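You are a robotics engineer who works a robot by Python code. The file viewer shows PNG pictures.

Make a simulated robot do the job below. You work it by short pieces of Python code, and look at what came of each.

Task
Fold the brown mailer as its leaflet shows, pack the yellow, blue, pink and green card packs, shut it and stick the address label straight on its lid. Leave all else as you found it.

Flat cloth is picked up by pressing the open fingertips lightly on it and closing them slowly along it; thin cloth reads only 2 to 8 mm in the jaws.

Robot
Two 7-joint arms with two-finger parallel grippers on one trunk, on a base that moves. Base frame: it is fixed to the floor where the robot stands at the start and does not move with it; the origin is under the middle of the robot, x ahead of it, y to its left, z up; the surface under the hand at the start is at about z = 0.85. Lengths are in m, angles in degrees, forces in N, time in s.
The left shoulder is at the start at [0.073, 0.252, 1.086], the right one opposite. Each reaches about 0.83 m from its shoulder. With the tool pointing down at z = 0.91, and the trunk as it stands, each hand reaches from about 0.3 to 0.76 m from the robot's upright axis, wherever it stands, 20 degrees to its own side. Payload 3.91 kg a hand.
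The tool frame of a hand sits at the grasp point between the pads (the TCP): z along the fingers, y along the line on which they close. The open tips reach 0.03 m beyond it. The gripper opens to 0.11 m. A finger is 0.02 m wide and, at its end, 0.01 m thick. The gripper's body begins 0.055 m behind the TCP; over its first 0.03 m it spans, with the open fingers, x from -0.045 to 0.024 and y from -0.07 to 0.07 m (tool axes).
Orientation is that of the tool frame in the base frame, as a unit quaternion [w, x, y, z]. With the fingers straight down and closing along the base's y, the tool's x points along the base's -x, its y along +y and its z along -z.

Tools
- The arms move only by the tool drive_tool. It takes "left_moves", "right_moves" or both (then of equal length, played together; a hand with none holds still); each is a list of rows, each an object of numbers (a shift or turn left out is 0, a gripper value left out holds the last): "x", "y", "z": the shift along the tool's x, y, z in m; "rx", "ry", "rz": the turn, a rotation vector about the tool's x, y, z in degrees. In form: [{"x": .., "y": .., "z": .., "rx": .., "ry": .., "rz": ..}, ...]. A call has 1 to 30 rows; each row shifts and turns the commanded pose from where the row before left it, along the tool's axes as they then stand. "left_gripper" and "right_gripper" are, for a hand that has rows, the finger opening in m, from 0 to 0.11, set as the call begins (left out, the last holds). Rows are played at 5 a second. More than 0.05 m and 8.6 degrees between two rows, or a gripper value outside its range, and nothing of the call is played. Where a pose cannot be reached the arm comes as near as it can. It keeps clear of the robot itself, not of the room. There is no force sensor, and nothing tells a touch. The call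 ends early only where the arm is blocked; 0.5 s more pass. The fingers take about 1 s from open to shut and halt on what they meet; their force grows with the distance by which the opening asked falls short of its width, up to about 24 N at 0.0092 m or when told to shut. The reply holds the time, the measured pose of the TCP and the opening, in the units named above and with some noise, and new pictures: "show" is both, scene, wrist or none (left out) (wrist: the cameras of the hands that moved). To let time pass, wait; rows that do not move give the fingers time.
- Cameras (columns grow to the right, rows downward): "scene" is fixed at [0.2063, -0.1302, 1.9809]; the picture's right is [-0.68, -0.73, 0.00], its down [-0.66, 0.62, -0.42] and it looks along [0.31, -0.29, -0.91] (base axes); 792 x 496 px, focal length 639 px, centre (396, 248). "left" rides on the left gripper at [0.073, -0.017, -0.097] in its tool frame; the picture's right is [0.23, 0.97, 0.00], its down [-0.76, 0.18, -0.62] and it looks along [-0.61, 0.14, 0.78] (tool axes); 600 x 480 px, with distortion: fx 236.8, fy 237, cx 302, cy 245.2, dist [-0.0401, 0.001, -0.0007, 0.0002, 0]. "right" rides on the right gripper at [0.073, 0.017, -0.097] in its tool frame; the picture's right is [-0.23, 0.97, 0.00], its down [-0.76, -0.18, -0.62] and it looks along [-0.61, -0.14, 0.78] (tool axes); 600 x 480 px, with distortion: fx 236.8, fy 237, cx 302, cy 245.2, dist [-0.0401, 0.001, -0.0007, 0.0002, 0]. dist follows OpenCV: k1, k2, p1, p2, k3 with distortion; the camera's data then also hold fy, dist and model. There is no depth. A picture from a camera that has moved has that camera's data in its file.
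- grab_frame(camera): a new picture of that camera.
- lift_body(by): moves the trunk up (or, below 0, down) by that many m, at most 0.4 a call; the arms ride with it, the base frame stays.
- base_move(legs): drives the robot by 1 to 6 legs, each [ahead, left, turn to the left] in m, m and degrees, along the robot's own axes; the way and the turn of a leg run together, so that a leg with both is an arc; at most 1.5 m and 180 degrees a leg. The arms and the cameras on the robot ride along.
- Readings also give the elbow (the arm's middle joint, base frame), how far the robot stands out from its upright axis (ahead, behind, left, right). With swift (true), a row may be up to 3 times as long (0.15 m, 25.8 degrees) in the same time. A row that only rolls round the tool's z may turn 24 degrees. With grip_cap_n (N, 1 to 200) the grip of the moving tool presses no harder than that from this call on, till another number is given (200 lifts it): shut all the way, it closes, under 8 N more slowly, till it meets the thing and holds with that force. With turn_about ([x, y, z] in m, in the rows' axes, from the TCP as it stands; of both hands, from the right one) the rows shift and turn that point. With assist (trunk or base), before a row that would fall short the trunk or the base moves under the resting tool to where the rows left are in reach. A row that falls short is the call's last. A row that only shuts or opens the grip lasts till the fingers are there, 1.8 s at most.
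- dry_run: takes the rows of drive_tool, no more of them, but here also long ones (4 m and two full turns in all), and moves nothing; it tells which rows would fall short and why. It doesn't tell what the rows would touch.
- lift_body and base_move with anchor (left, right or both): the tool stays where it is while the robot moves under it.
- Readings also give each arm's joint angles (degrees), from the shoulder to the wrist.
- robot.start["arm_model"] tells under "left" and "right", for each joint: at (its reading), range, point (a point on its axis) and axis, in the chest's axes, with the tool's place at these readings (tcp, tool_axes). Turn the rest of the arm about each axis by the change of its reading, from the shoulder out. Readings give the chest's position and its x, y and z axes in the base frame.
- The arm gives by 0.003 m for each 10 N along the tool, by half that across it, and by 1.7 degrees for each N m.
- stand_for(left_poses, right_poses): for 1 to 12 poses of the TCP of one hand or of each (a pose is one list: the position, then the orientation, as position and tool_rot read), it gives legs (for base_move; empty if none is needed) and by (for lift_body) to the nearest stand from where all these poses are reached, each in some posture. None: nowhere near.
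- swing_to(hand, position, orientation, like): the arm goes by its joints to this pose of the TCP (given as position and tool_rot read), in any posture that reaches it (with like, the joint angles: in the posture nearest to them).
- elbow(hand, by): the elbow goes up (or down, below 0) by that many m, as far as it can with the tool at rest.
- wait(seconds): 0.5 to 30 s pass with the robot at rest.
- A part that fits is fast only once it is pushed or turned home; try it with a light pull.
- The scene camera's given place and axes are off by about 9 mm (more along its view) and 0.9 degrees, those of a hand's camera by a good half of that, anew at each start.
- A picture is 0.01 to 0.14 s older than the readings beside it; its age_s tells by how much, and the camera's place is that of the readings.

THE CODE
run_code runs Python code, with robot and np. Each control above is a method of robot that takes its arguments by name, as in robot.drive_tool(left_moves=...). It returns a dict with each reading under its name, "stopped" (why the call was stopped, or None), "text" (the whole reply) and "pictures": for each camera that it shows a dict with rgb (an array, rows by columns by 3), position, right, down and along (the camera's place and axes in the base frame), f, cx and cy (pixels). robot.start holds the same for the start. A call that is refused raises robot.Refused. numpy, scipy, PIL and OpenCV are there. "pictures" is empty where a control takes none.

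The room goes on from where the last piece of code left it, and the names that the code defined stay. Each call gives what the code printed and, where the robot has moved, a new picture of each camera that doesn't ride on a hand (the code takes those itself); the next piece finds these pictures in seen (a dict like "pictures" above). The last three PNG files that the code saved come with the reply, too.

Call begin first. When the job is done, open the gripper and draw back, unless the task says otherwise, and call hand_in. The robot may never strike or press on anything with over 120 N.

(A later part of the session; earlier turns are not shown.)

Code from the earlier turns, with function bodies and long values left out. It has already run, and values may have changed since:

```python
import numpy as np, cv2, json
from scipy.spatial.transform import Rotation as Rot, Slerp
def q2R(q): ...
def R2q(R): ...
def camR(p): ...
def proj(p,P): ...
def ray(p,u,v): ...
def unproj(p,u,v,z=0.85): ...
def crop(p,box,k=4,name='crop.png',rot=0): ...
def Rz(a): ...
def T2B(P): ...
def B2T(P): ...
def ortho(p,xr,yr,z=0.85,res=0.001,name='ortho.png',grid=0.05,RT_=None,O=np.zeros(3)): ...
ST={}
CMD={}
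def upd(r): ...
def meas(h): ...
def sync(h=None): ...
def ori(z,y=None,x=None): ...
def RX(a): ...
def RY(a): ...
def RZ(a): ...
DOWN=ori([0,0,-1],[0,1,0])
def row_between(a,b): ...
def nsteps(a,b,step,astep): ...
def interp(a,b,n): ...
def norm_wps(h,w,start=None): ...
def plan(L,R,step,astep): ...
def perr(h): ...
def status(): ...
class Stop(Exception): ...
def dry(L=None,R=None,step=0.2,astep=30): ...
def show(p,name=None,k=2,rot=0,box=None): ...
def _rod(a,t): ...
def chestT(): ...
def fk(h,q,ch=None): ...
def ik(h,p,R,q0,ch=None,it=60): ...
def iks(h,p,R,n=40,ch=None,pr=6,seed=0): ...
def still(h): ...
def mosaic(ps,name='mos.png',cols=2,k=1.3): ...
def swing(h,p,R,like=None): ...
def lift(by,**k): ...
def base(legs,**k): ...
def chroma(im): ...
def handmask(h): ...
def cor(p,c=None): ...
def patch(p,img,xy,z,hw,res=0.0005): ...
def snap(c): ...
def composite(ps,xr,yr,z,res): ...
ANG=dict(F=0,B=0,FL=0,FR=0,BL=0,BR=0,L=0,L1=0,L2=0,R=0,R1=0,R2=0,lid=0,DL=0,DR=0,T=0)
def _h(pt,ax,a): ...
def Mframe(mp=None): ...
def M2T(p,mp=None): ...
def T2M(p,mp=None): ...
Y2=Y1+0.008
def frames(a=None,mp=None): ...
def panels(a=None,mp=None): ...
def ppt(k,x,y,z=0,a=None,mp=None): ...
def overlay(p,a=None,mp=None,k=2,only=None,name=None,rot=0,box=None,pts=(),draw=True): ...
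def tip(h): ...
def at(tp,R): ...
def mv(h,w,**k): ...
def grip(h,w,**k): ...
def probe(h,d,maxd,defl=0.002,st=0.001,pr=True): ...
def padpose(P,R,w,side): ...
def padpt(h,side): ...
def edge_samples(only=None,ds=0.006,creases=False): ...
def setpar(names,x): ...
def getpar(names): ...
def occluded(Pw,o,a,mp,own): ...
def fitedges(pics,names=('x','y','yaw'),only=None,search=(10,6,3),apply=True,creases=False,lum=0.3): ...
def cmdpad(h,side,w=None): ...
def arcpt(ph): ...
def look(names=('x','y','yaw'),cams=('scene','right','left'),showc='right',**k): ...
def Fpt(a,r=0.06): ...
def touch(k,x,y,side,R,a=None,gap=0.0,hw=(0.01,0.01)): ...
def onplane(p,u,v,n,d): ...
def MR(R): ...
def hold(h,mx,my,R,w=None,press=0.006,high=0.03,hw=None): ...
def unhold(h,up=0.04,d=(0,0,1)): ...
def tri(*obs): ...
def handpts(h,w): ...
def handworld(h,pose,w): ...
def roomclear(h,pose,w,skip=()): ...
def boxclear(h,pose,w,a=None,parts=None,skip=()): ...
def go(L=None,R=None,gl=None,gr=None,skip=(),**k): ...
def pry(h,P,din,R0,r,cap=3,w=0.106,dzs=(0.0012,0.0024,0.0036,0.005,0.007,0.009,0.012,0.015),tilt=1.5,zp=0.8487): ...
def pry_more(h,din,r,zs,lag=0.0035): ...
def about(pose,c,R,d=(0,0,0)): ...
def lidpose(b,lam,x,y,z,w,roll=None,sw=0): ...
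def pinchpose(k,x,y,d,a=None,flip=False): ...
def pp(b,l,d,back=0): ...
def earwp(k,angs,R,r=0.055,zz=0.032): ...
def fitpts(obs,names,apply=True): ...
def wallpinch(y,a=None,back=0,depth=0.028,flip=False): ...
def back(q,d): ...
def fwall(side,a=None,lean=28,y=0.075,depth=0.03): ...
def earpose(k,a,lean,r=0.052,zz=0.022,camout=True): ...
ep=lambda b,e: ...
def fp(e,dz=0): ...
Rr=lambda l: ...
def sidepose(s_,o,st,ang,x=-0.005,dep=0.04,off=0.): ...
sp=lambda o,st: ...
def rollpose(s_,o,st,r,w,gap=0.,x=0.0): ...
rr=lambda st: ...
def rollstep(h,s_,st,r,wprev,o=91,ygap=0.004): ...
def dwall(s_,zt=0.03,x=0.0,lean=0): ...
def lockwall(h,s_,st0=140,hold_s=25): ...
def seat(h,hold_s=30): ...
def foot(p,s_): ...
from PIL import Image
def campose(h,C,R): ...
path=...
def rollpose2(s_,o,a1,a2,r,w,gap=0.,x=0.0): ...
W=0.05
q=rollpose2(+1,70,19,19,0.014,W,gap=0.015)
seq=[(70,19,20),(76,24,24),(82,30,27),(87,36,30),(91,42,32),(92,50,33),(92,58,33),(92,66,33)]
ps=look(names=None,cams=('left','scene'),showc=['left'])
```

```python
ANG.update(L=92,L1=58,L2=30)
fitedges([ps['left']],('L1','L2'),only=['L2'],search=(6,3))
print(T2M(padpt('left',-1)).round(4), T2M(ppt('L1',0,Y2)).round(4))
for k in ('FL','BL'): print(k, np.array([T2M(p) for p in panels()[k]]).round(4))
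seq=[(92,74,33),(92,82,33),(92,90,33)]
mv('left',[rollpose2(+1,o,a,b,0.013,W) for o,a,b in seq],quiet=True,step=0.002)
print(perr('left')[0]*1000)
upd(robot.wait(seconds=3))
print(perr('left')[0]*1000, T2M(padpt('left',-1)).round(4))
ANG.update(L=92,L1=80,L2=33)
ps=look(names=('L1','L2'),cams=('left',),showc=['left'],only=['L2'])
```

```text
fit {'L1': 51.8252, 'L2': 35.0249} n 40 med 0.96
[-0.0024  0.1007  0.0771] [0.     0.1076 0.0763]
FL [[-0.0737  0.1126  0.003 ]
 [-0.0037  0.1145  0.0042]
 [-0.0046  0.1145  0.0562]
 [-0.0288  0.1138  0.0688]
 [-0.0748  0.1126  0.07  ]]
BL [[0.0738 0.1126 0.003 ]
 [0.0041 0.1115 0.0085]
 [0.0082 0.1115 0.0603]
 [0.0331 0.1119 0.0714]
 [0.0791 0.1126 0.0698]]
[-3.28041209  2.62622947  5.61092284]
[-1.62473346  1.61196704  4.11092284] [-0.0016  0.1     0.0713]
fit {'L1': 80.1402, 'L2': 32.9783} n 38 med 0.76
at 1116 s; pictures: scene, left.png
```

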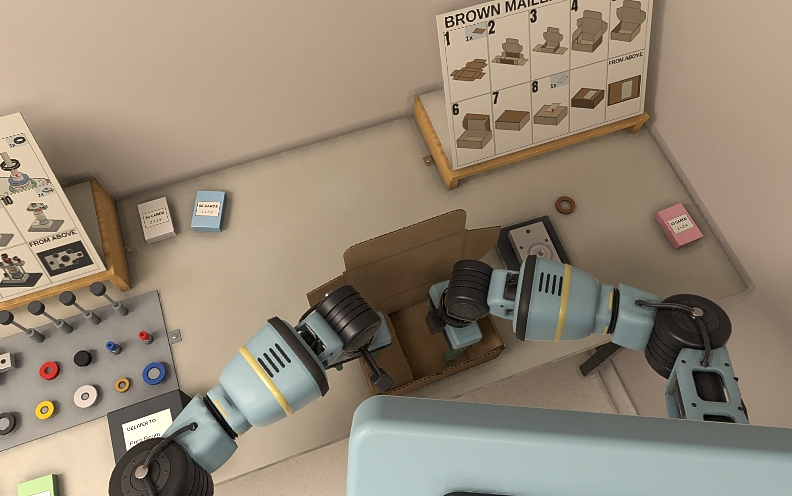

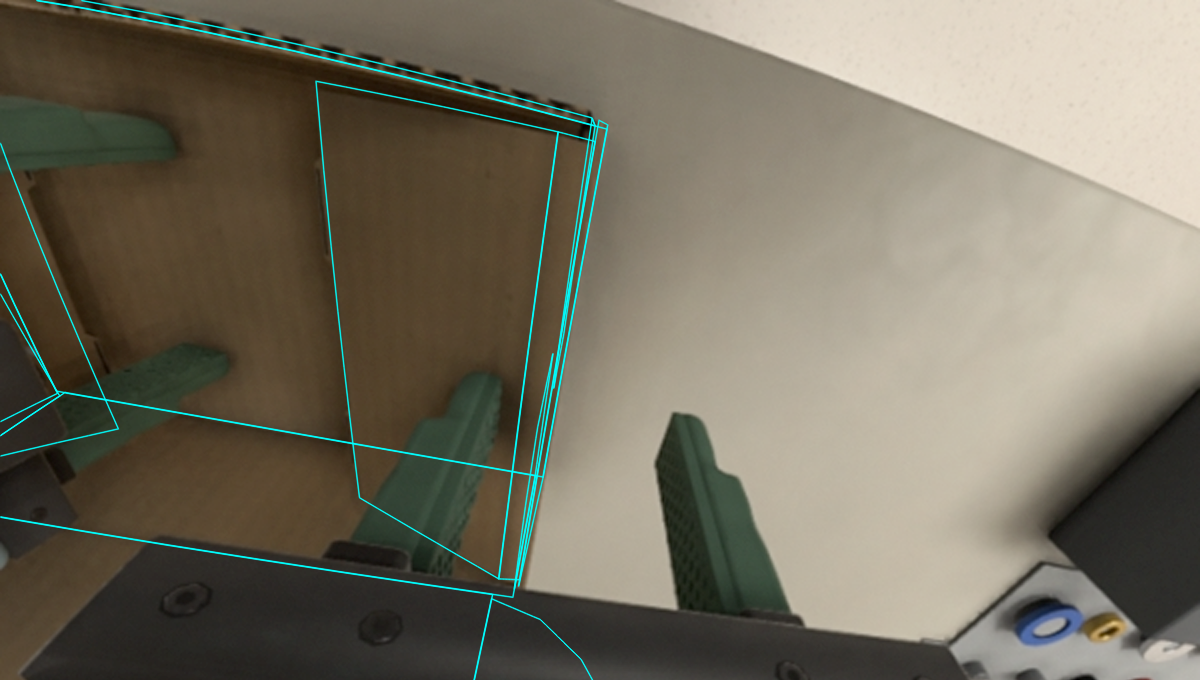

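```python
for a in (97,104,111,118):
    mv('left',rollpose2(+1,92,a,33,0.013,W),quiet=True,step=0.002)
    upd(robot.wait(seconds=2))
    print(a,(perr('left')[0]*1000).round(1), T2M(padpt('left',-1)).round(4))
    if perr('left')[0][2]>0.0075: break
ANG.update(L=92,L1=105,L2=33)
ps=look(names=('L1','L2'),cams=('left',),showc=['left'],only=['L2'],search=(16,10,6,3))
overlay(ps['left'],draw=False,name='l2.png')
```

```text
97 [-2.   1.5  5.4] [-0.0018  0.1001  0.0704]
104 [-2.9  0.1  3.9] [-0.0028  0.099   0.067 ]
111 [-2.4 -1.3  5.3] [-0.0023  0.0984  0.0662]
118 [-3.3 -2.6  4.8] [-0.0032  0.098   0.0636]
fit {'L1': 91.7149, 'L2': 42.4925} n 35 med 0.61
at 1127 s; pictures: scene, left.png, l2.png
```

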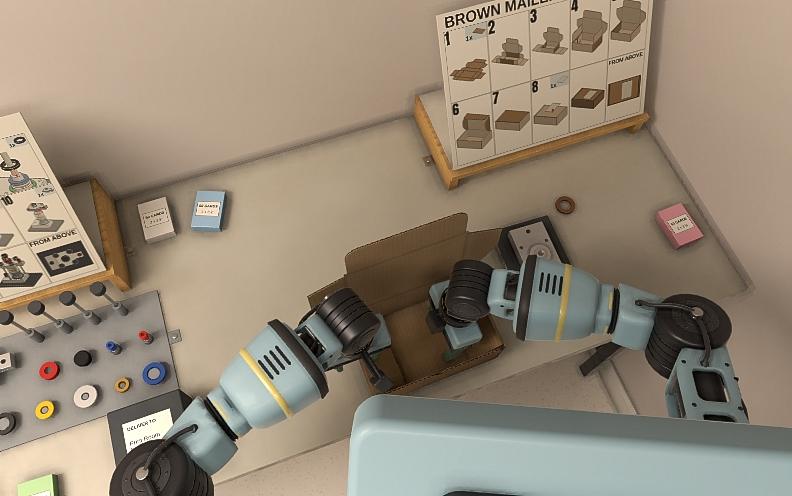

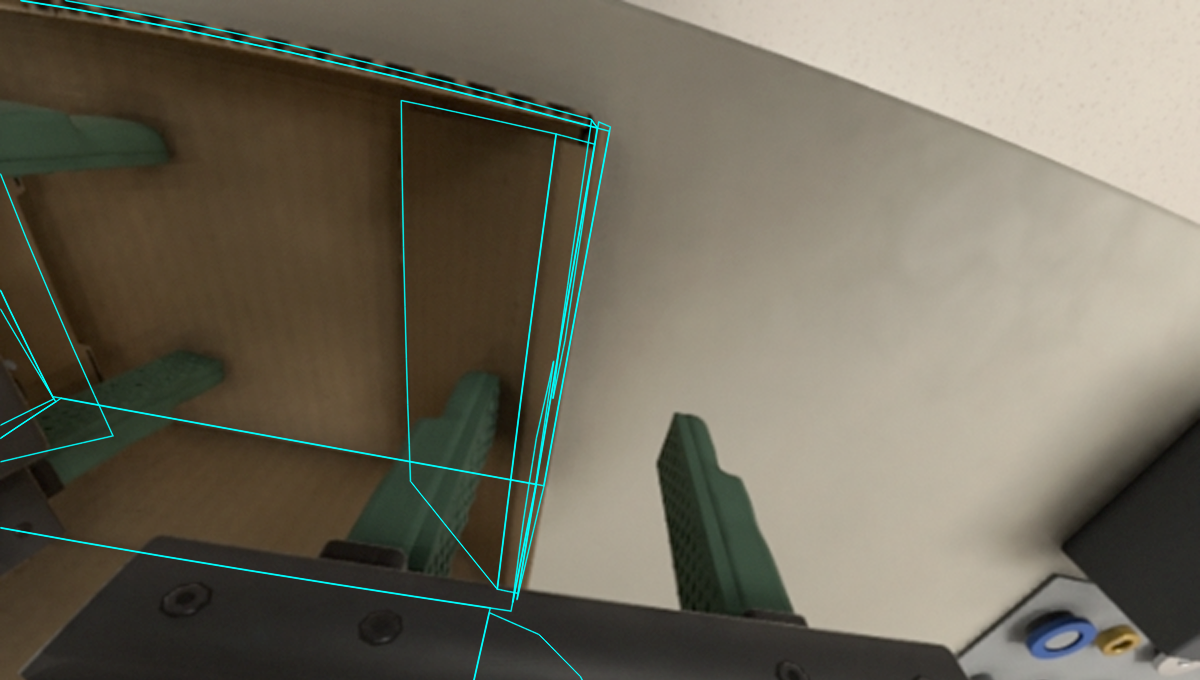

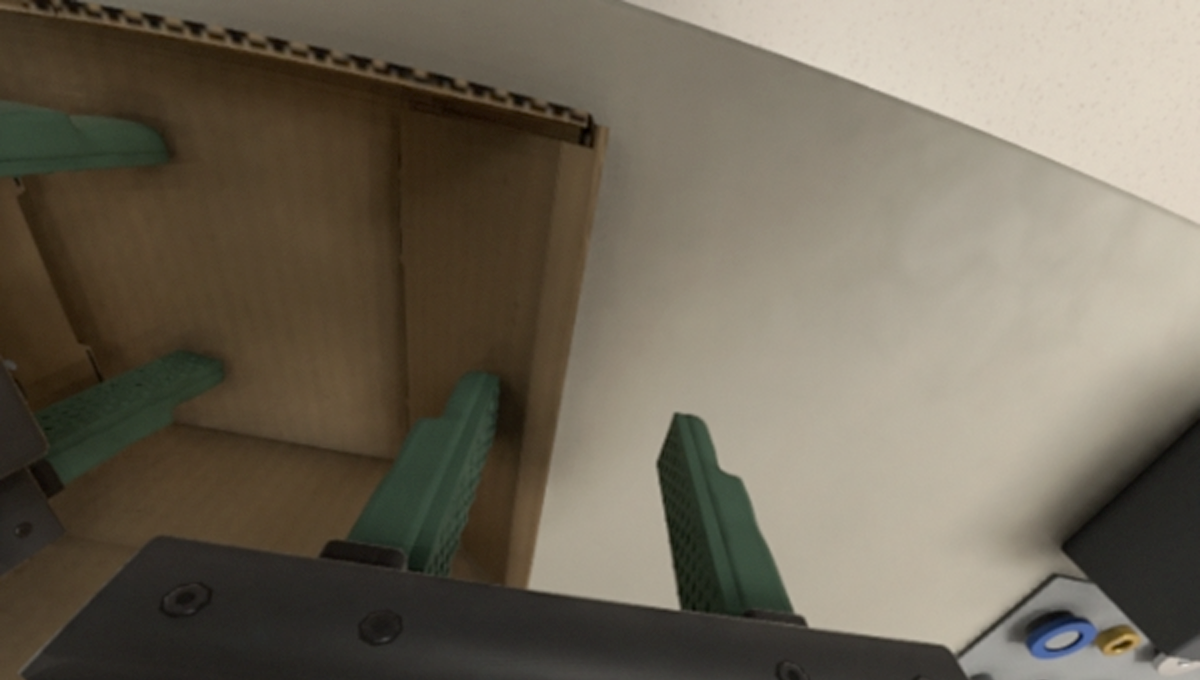

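```python
mv('left',(CMD['left'][0]+[0,0,-0.001],None),quiet=True)
upd(robot.wait(seconds=20))
print((perr('left')[0]*1000).round(1), T2M(padpt('left',-1)).round(4))
ps=look(names=('L1','L2'),cams=('left',),showc=[],only=['L2'],search=(10,6,3))
fitedges([ps['left'],snap('scene')],('x','y','yaw','B'),only=['base','F','B','lid','T','DL','DR'])
# bring outer finger near the wall keeping inner pad in place
p0=CMD['left'][0].copy();Ry=MR(DOWN)[:,1];w=W
for wn in (0.04,0.031,0.024):
    mv('left',(p0-Ry*(W-wn)/2,None),gl=wn,quiet=True,check=False)
    print(ST['left_width'],T2M(padpt('left',-1)).round(4),T2M(padpt('left',1)).round(4))
ps=look(names=None,cams=('left',),showc=['left'])
```

```text
[-2.9 -0.1  3.6] [-0.003   0.1008  0.0614]
fit {'L1': 102.33, 'L2': 34.0765} n 26 med 1.17
fit {'x': 0.53, 'y': -0.2177, 'yaw': 1.7092, 'B': 88.5358} n 140 med 0.39
0.0408 [-0.0045  0.1014  0.0595] [-0.004   0.1422  0.0591]
0.0313 [-0.0054  0.1008  0.0593] [-0.0049  0.1321  0.0591]
0.0247 [-0.0056  0.1025  0.0594] [-0.0054  0.1272  0.0592]
at 1149 s; pictures: scene, left.png
```

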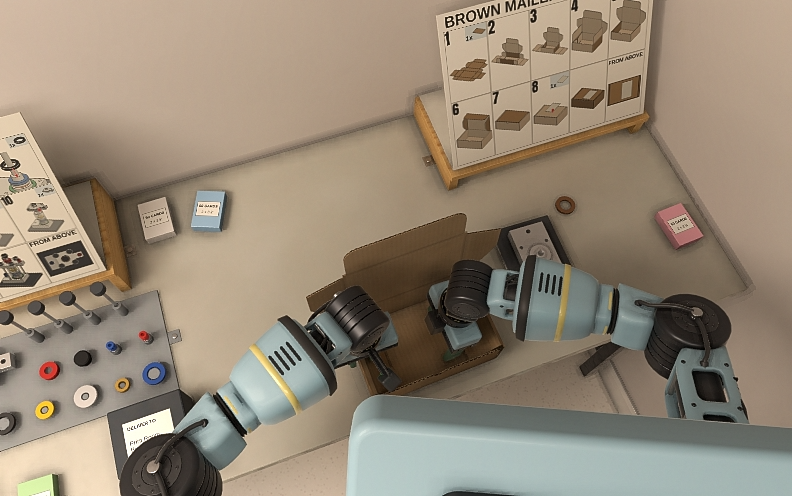

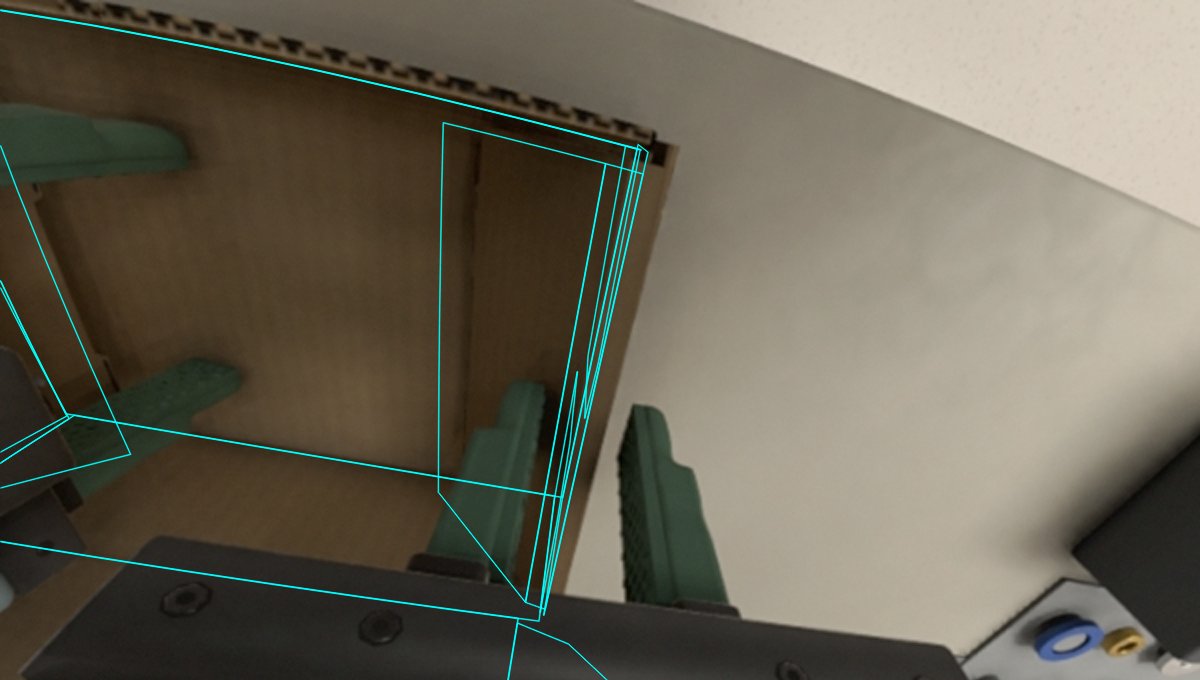

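```python
ANG.update(L=88.5,L1=103,L2=42)
ps=look(names=('x','y','yaw'),cams=('left','scene'),showc=[],only=['F','B','lid','T','DL','DR'])
print(T2M(padpt('left',-1)).round(4),T2M(padpt('left',1)).round(4))
def rollstep2(h,s_,a1,a2,r,o=90,yout=0.1205):
    q=rollpose2(s_,o,a1,a2,r,0.0);ya=T2M(q[0])[1]
    wn=max(abs(s_*yout-ya),0.008)
    mv(h,rollpose2(s_,o,a1,a2,r,wn),quiet=True,check=False,**{'g'+h[0]:wn})
    print(a1,a2,r,'w %.4f'%wn,ST[h+'_width'],(perr(h)[0]*1000).round(1)); return wn
for r in (0.018,0.026,0.034,0.042,0.050,0.057):
    rollstep2('left',+1,97,50+r*60,r)
ANG.update(L=90,L1=92,L2=58)
ps=look(names=None,cams=('left',),showc=['left'])
```

```text
fit {'x': 0.5295, 'y': -0.2161, 'yaw': 1.9436} n 142 med 0.47
[-0.0047  0.101   0.0594] [-0.0044  0.1257  0.0592]
97 51.08 0.018 w 0.0208 0.0213 [-3.  -0.6  1.4]
97 51.56 0.026 w 0.0249 0.0257 [-1.6  1.5  1.5]
97 52.04 0.034 w 0.0289 0.0286 [-3.4  1.4  0.7]
97 52.52 0.042 w 0.0327 0.0329 [-1.8  1.3  1.1]
97 53.0 0.05 w 0.0365 0.0359 [-2.4  0.7  2.4]
97 53.42 0.057 w 0.0396 0.0394 [-1.   1.8  0.8]
at 1154 s; pictures: scene, left.png
```

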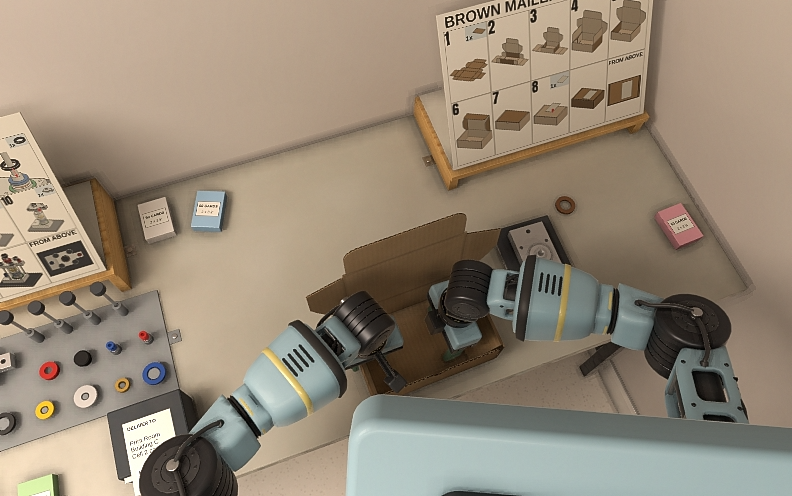

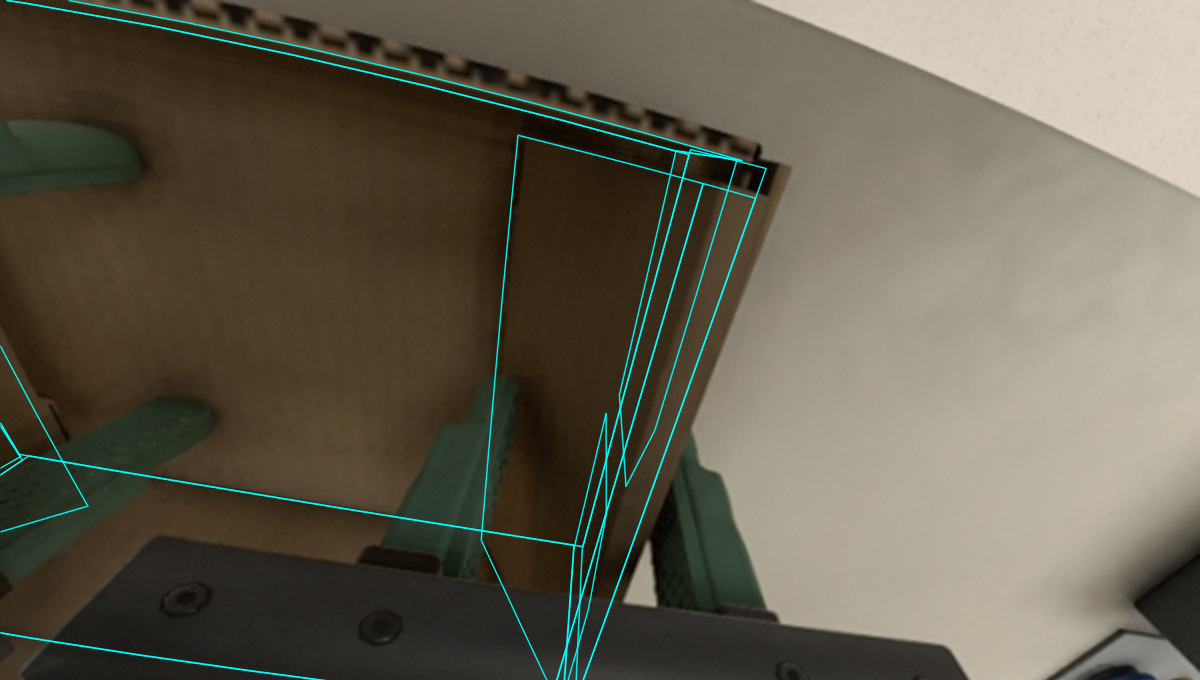

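```python
unhold('right',0.10)
mv('left',(CMD['left'][0]+MR(DOWN)[:,1]*0.012,None),gl=0.0,quiet=True,check=False)
print(ST['left_width'],(perr('left')[0]*1000).round(1))
ANG.update(L=90,L1=90,L2=90)
ps=look(names=('x','y','yaw'),cams=('left','scene'),showc=['left'],only=['F','B','lid','T','DL','DR'],search=(16,10,6,3))
overlay(ps['left'],draw=False,name='l2.png'); print(ST['left_width'])
```

```text
0.022 [-0.9  1.6  2. ]
fit {'x': 0.5305, 'y': -0.2102, 'yaw': 2.0739} n 119 med 0.46
0.022
at 1157 s; pictures: scene, left.png, l2.png
```

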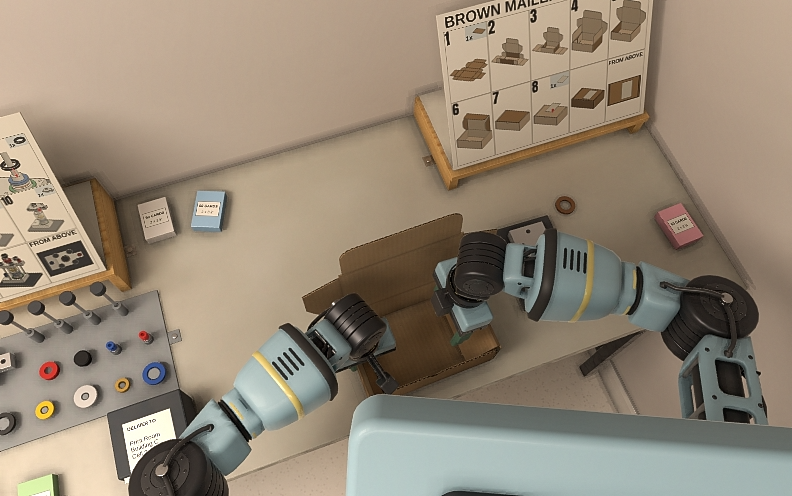

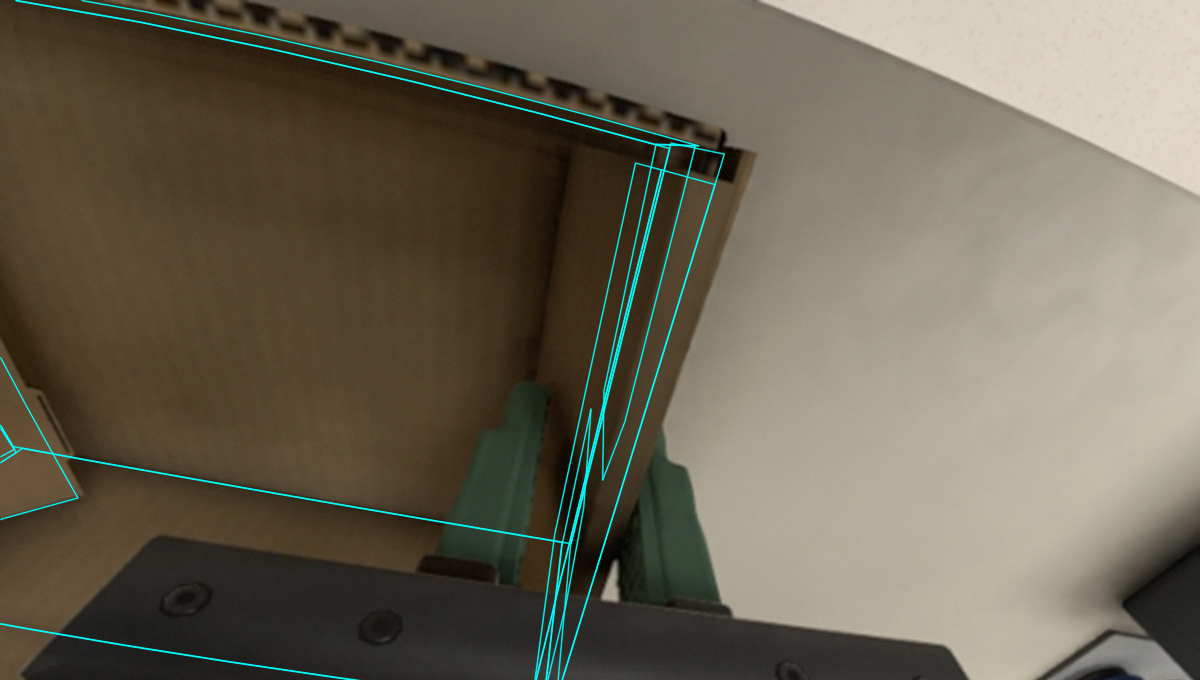

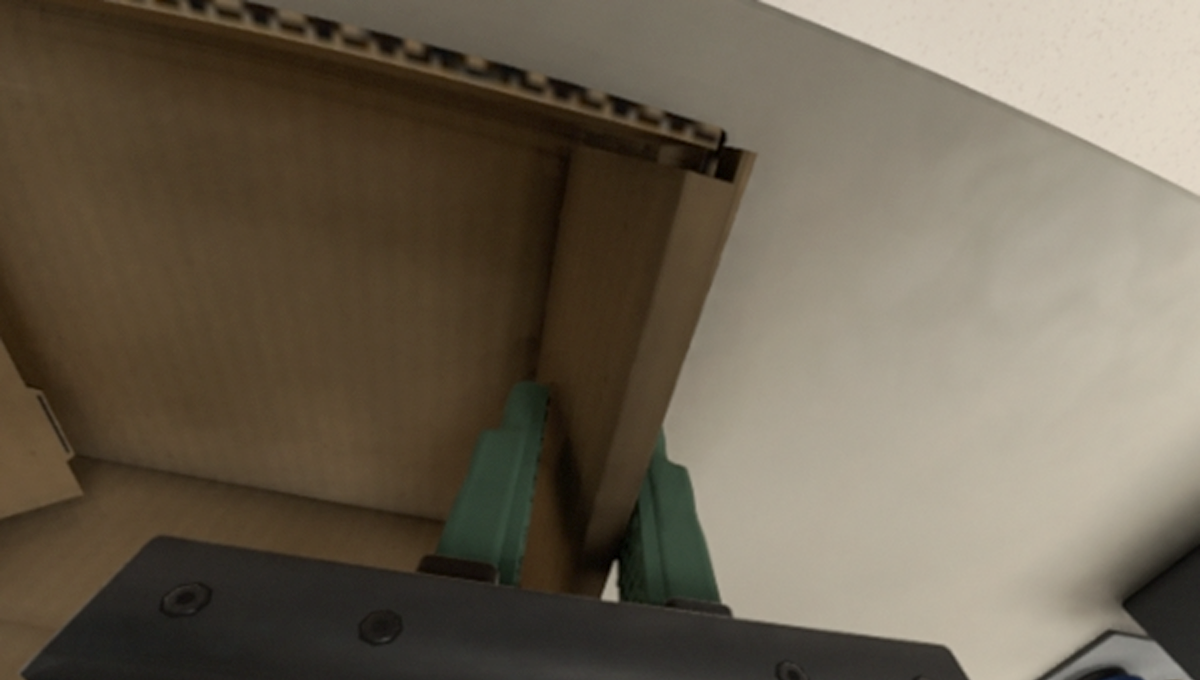

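```python
for i in range(3):
    mv('left',(CMD['left'][0]+[0,0,0.002],None),quiet=True,check=False)
    print(ST['left_width'],(perr('left')[0]*1000).round(1))
    if ST['left_width']<0.011: break
pl=snap('left');overlay(pl,draw=False,name='l2.png')
```

```text
0.021 [-2.4  1.3 -0.2]
0.0199 [-3.1 -0.2  0.1]
0.019 [-3.  -0.6  1.6]
at 1159 s; pictures: scene, l2.png
```

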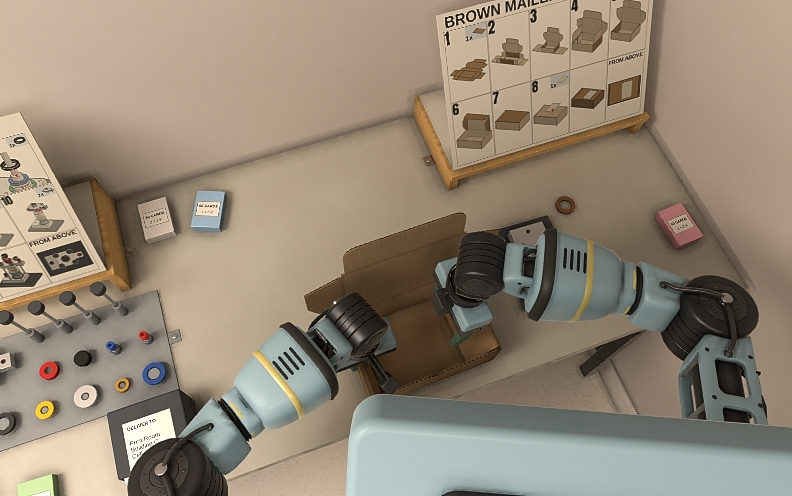

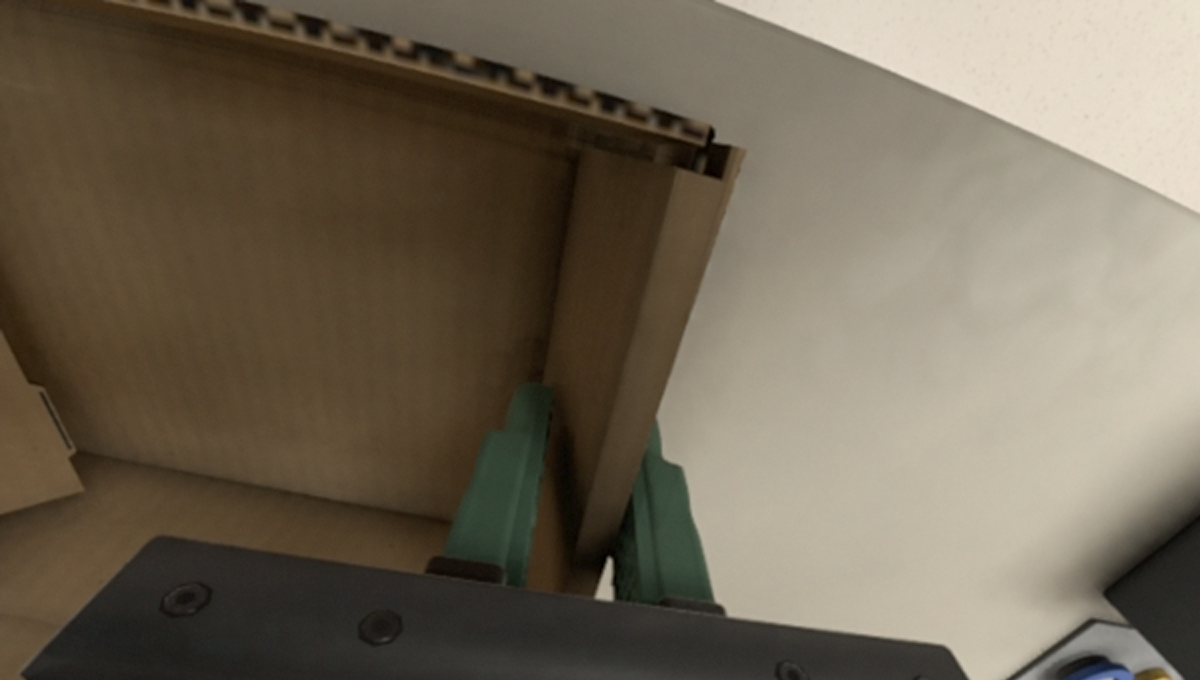

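```python
ax=MR(np.eye(3))[:,0];q0=CMD['left']
cpt=tip('left')
for d in (1.5,3,4.5):
    mv('left',about(q0,cpt,Rot.from_rotvec(-ax*np.radians(d)).as_matrix()),quiet=True,check=False)
    print(d,ST['left_width'],(perr('left')[0]*1000).round(1),perr('left')[1].round(1))
    if ST['left_width']<0.011: break
pl=snap('left');overlay(pl,draw=False,name='l2.png')
```

```text
1.5 0.0144 [-2.8  1.6  0.6] [-0.3 -0.1  0. ]
3 0.0119 [-4.   2.6 -0. ] [-0.  -0.1 -0.1]
4.5 0.0118 [-3.3  2.2 -0.7] [ 0.   0.1 -0.1]
at 1162 s; pictures: scene, l2.png
```

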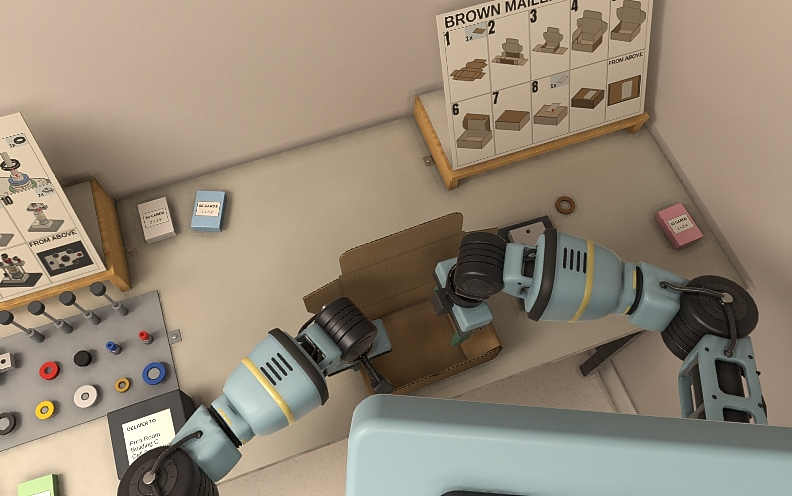

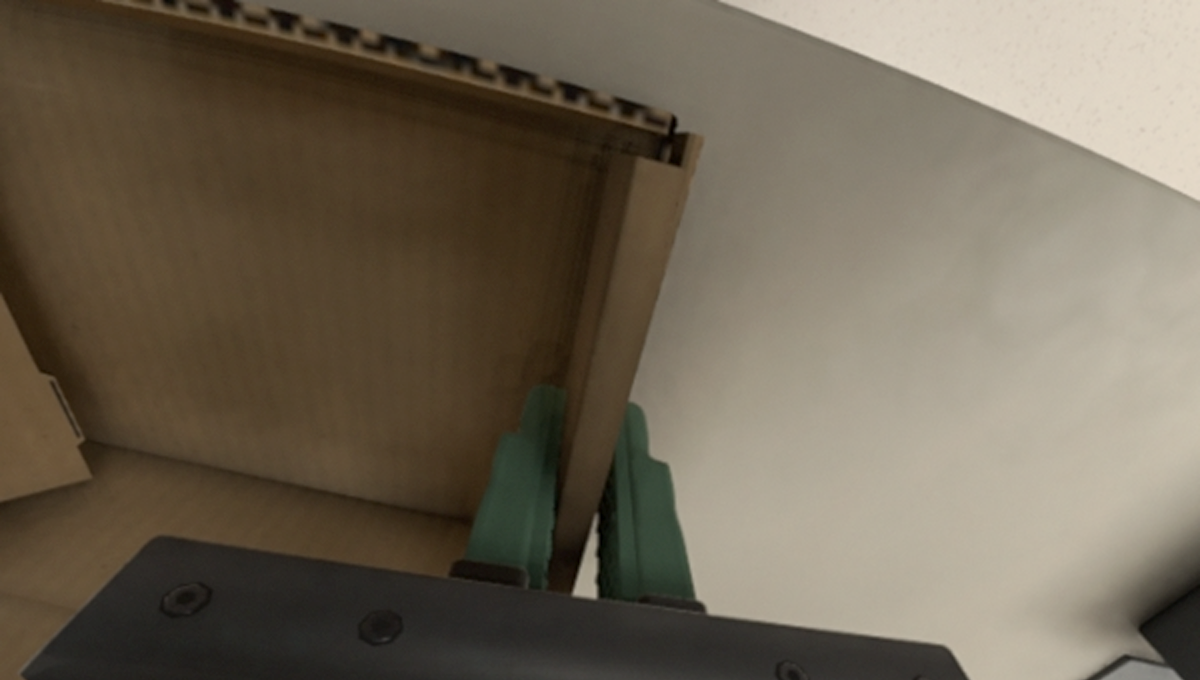

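```python
for d in (3,1.5,0):
    mv('left',about(q0,cpt,Rot.from_rotvec(-ax*np.radians(d)).as_matrix()),quiet=True,check=False)
    print(d,ST['left_width'],(perr('left')[0]*1000).round(1),perr('left')[1].round(1))
probe('left',[0,0,-1],0.012,0.003,st=0.002,pr=True);print(ST['left_width'])
pl=snap('left');overlay(pl,draw=False,name='l2.png')
```

```text
3 0.0118 [-2.9  1.8 -0. ] [-0.1  0.2  0. ]
1.5 0.0117 [-3.7  0.5 -1.7] [-0.5  0.1 -0.1]
0 0.0117 [-3.   1.9 -1. ] [-0.6 -0.  -0.2]
  s 0.0020 lag 0.30 tip [ 0.5225 -0.1011  0.8783]
  s 0.0040 lag 0.80 tip [ 0.5225 -0.1027  0.8768]
  s 0.0060 lag 2.80 tip [ 0.5226 -0.1027  0.8768]
  s 0.0080 lag 4.80 tip [ 0.5225 -0.1027  0.8768]
0.0087
at 1166 s; pictures: scene, l2.png
```

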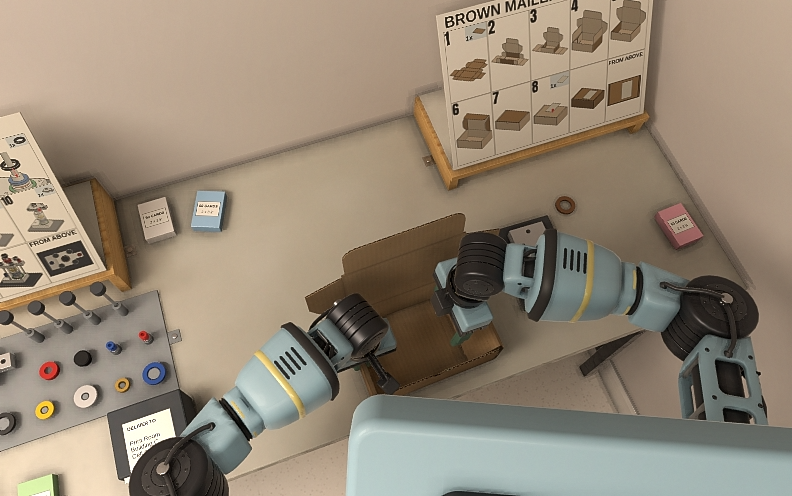

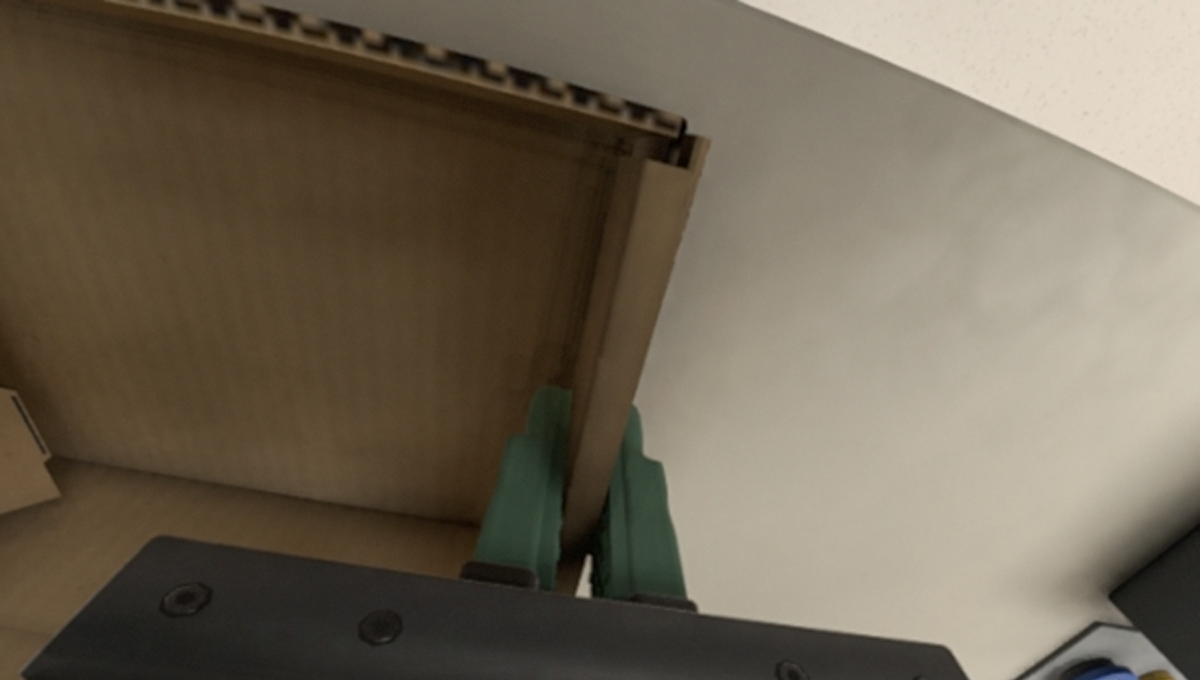

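```python
for w_ in (0.005,0.009,0.0125,0.016,0.03,0.05):
    grip('left',w_); print(ST['left_width'],tip('left').round(4))
upd(robot.wait(seconds=2))
pl=snap('left');overlay(pl,draw=False,name='l2.png')
mv('left',(CMD['left'][0]+[0,0,0.075],None),quiet=True,step=0.02)
ps=look(names=('x','y','yaw'),cams=('left','scene'),showc=[],only=['F','B','lid','T','DL','DR'],search=(16,10,6,3))
q=campose('left',M2T([-0.135,0.112,0.135]),MR(RY(-45)@DOWN))
grip('left',0.11)
mv('left',q,quiet=True,free='l')
pl=snap('left')
c=proj(pl,T2B(M2T([-0.07,0.11,0.07])));print(c)
bx=(c[0]-60,max(c[1]-55,0),c[0]+60,c[1]+45)
overlay(pl,name='l4.png',k=8,box=bx,draw=False);overlay(pl,name='l5.png',draw=False)
```

```text
0.0094 [ 0.5226 -0.1015  0.8763]
0.0097 [ 0.5226 -0.1024  0.8745]
0.0125 [ 0.5218 -0.1011  0.8726]
0.0154 [ 0.5218 -0.1014  0.8728]
0.0296 [ 0.5219 -0.1013  0.8729]
0.0495 [ 0.522  -0.1013  0.8725]
fit {'x': 0.5272, 'y': -0.2154, 'yaw': 2.9515} n 113 med 1.15
[270.09714698  61.91221471]
at 1177 s; pictures: scene, l2.png, l4.png, l5.png
```

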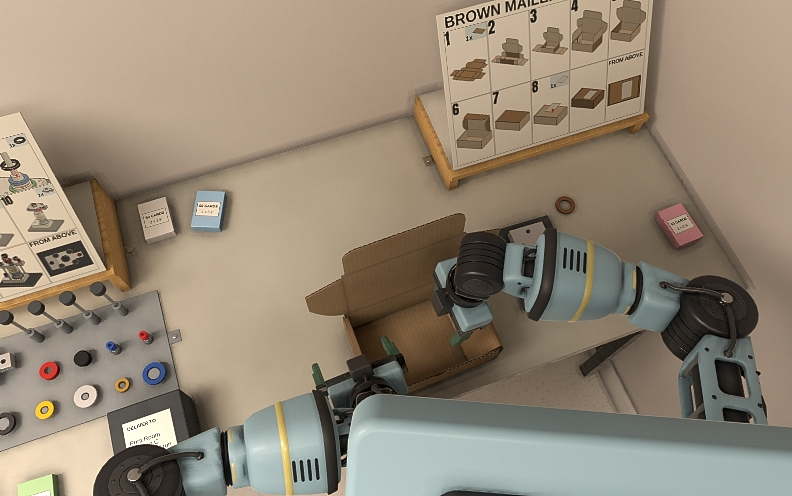

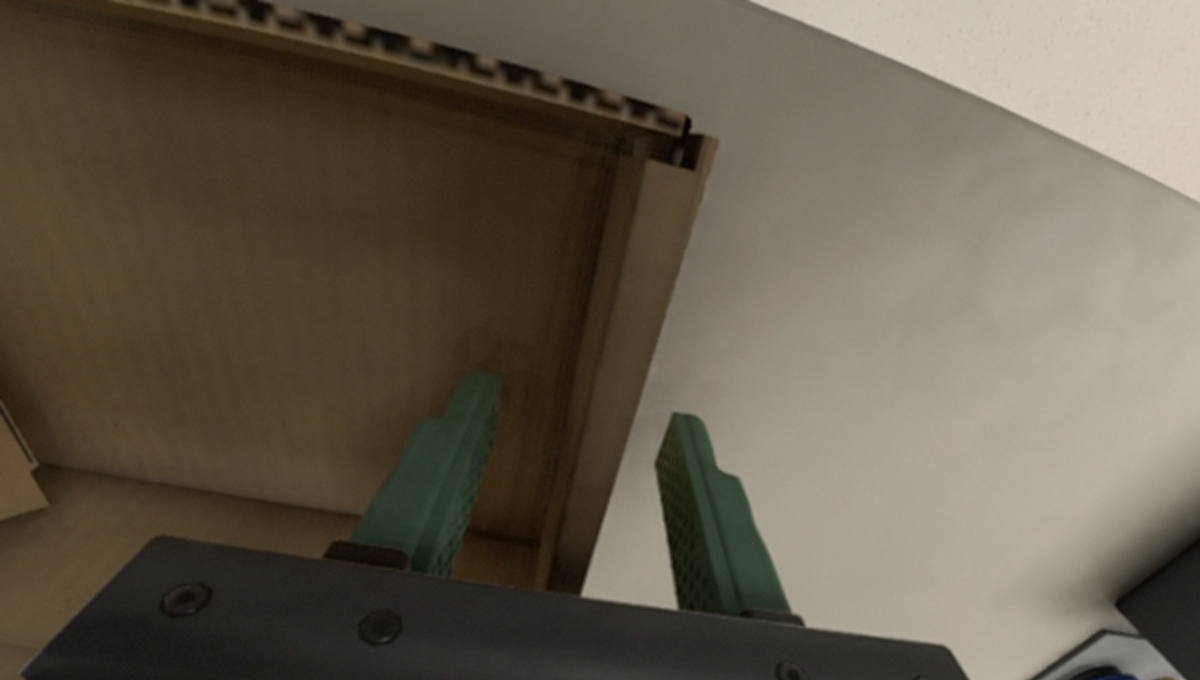

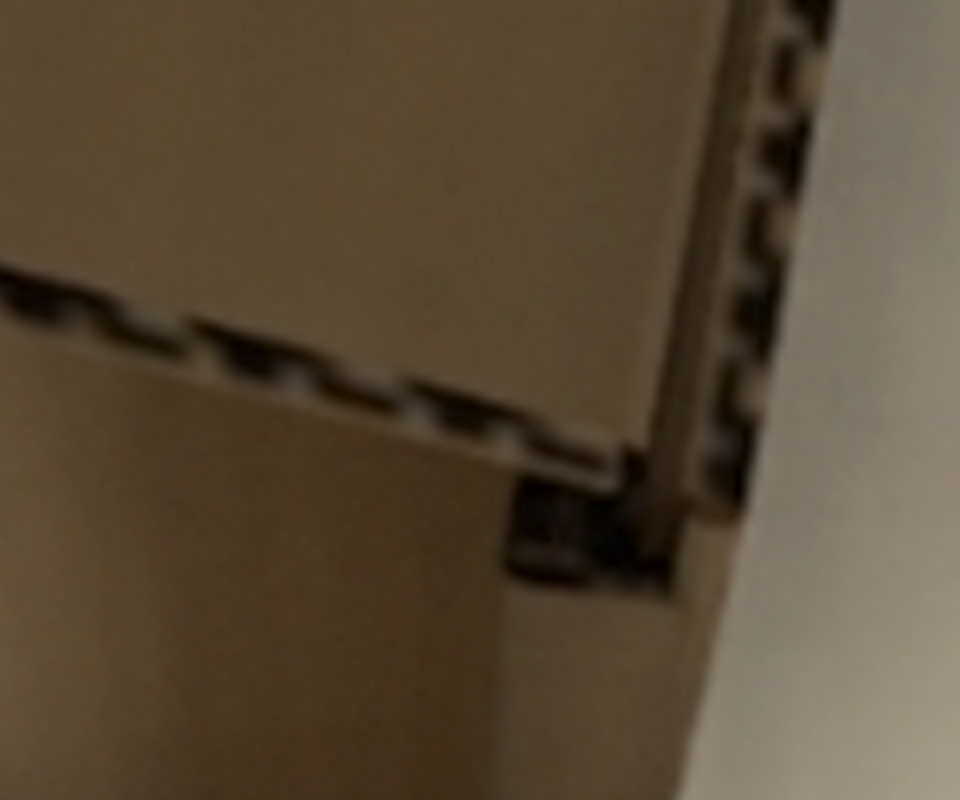

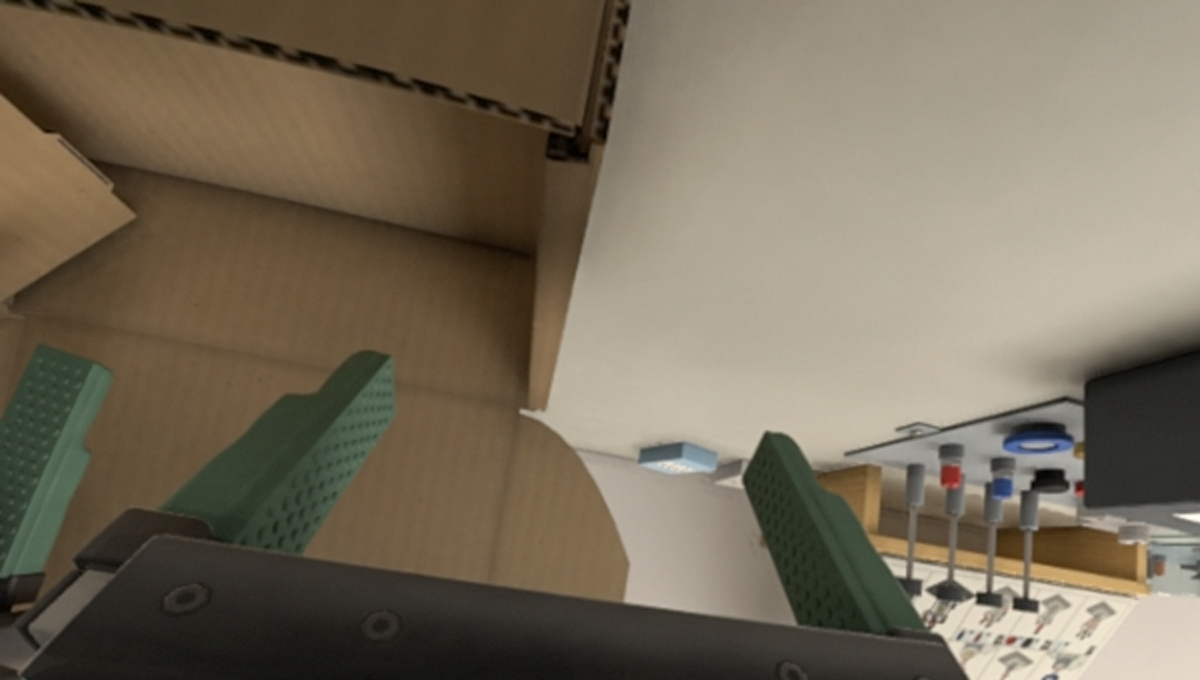

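```python
def stripview(h,s_,name,k=8):
    p=snap(h);c=proj(p,T2B(M2T([-0.07,s_*0.112,0.072])))
    bx=(c[0]-40,max(c[1]-35,0),c[0]+40,c[1]+30)
    return overlay(p,name=name,k=k,box=bx,draw=False),p
fitedges([snap('left'),snap('scene')],('x','y','yaw'),only=['F','L','L1','L2','B'])
grip('left',0.0)
R45=MR(RY(-45)@DOWN)
def spose(s_,z,x=-0.035): return at(M2T([x,s_*0.1035,z+0.00707]),R45)
mv('left',spose(1,0.085),quiet=True,free='l',fix=True)
mv('left',spose(1,0.077),quiet=True,step=0.004)
a,p=stripview('left',1,'a.png')
probe('left',[0,0,-1],0.012,0.005,st=0.0015,pr=True)
b,p=stripview('left',1,'b.png')
Image.fromarray(np.hstack([a[:480,:620],b[:480,:620]])).save('c.png');overlay(p,name='l5.png')
```

```text
fit {'x': 0.5259, 'y': -0.2137, 'yaw': 2.6273} n 63 med 0.61
  s 0.0015 lag 2.80 tip [ 0.4872 -0.1097  0.9343]
  s 0.0030 lag 2.90 tip [ 0.4867 -0.1103  0.9329]
  s 0.0045 lag 4.50 tip [ 0.4849 -0.1102  0.933 ]
  s 0.0060 lag 5.60 tip [ 0.485  -0.1104  0.9327]
at 1182 s; pictures: scene, b.png, c.png, l5.png
```

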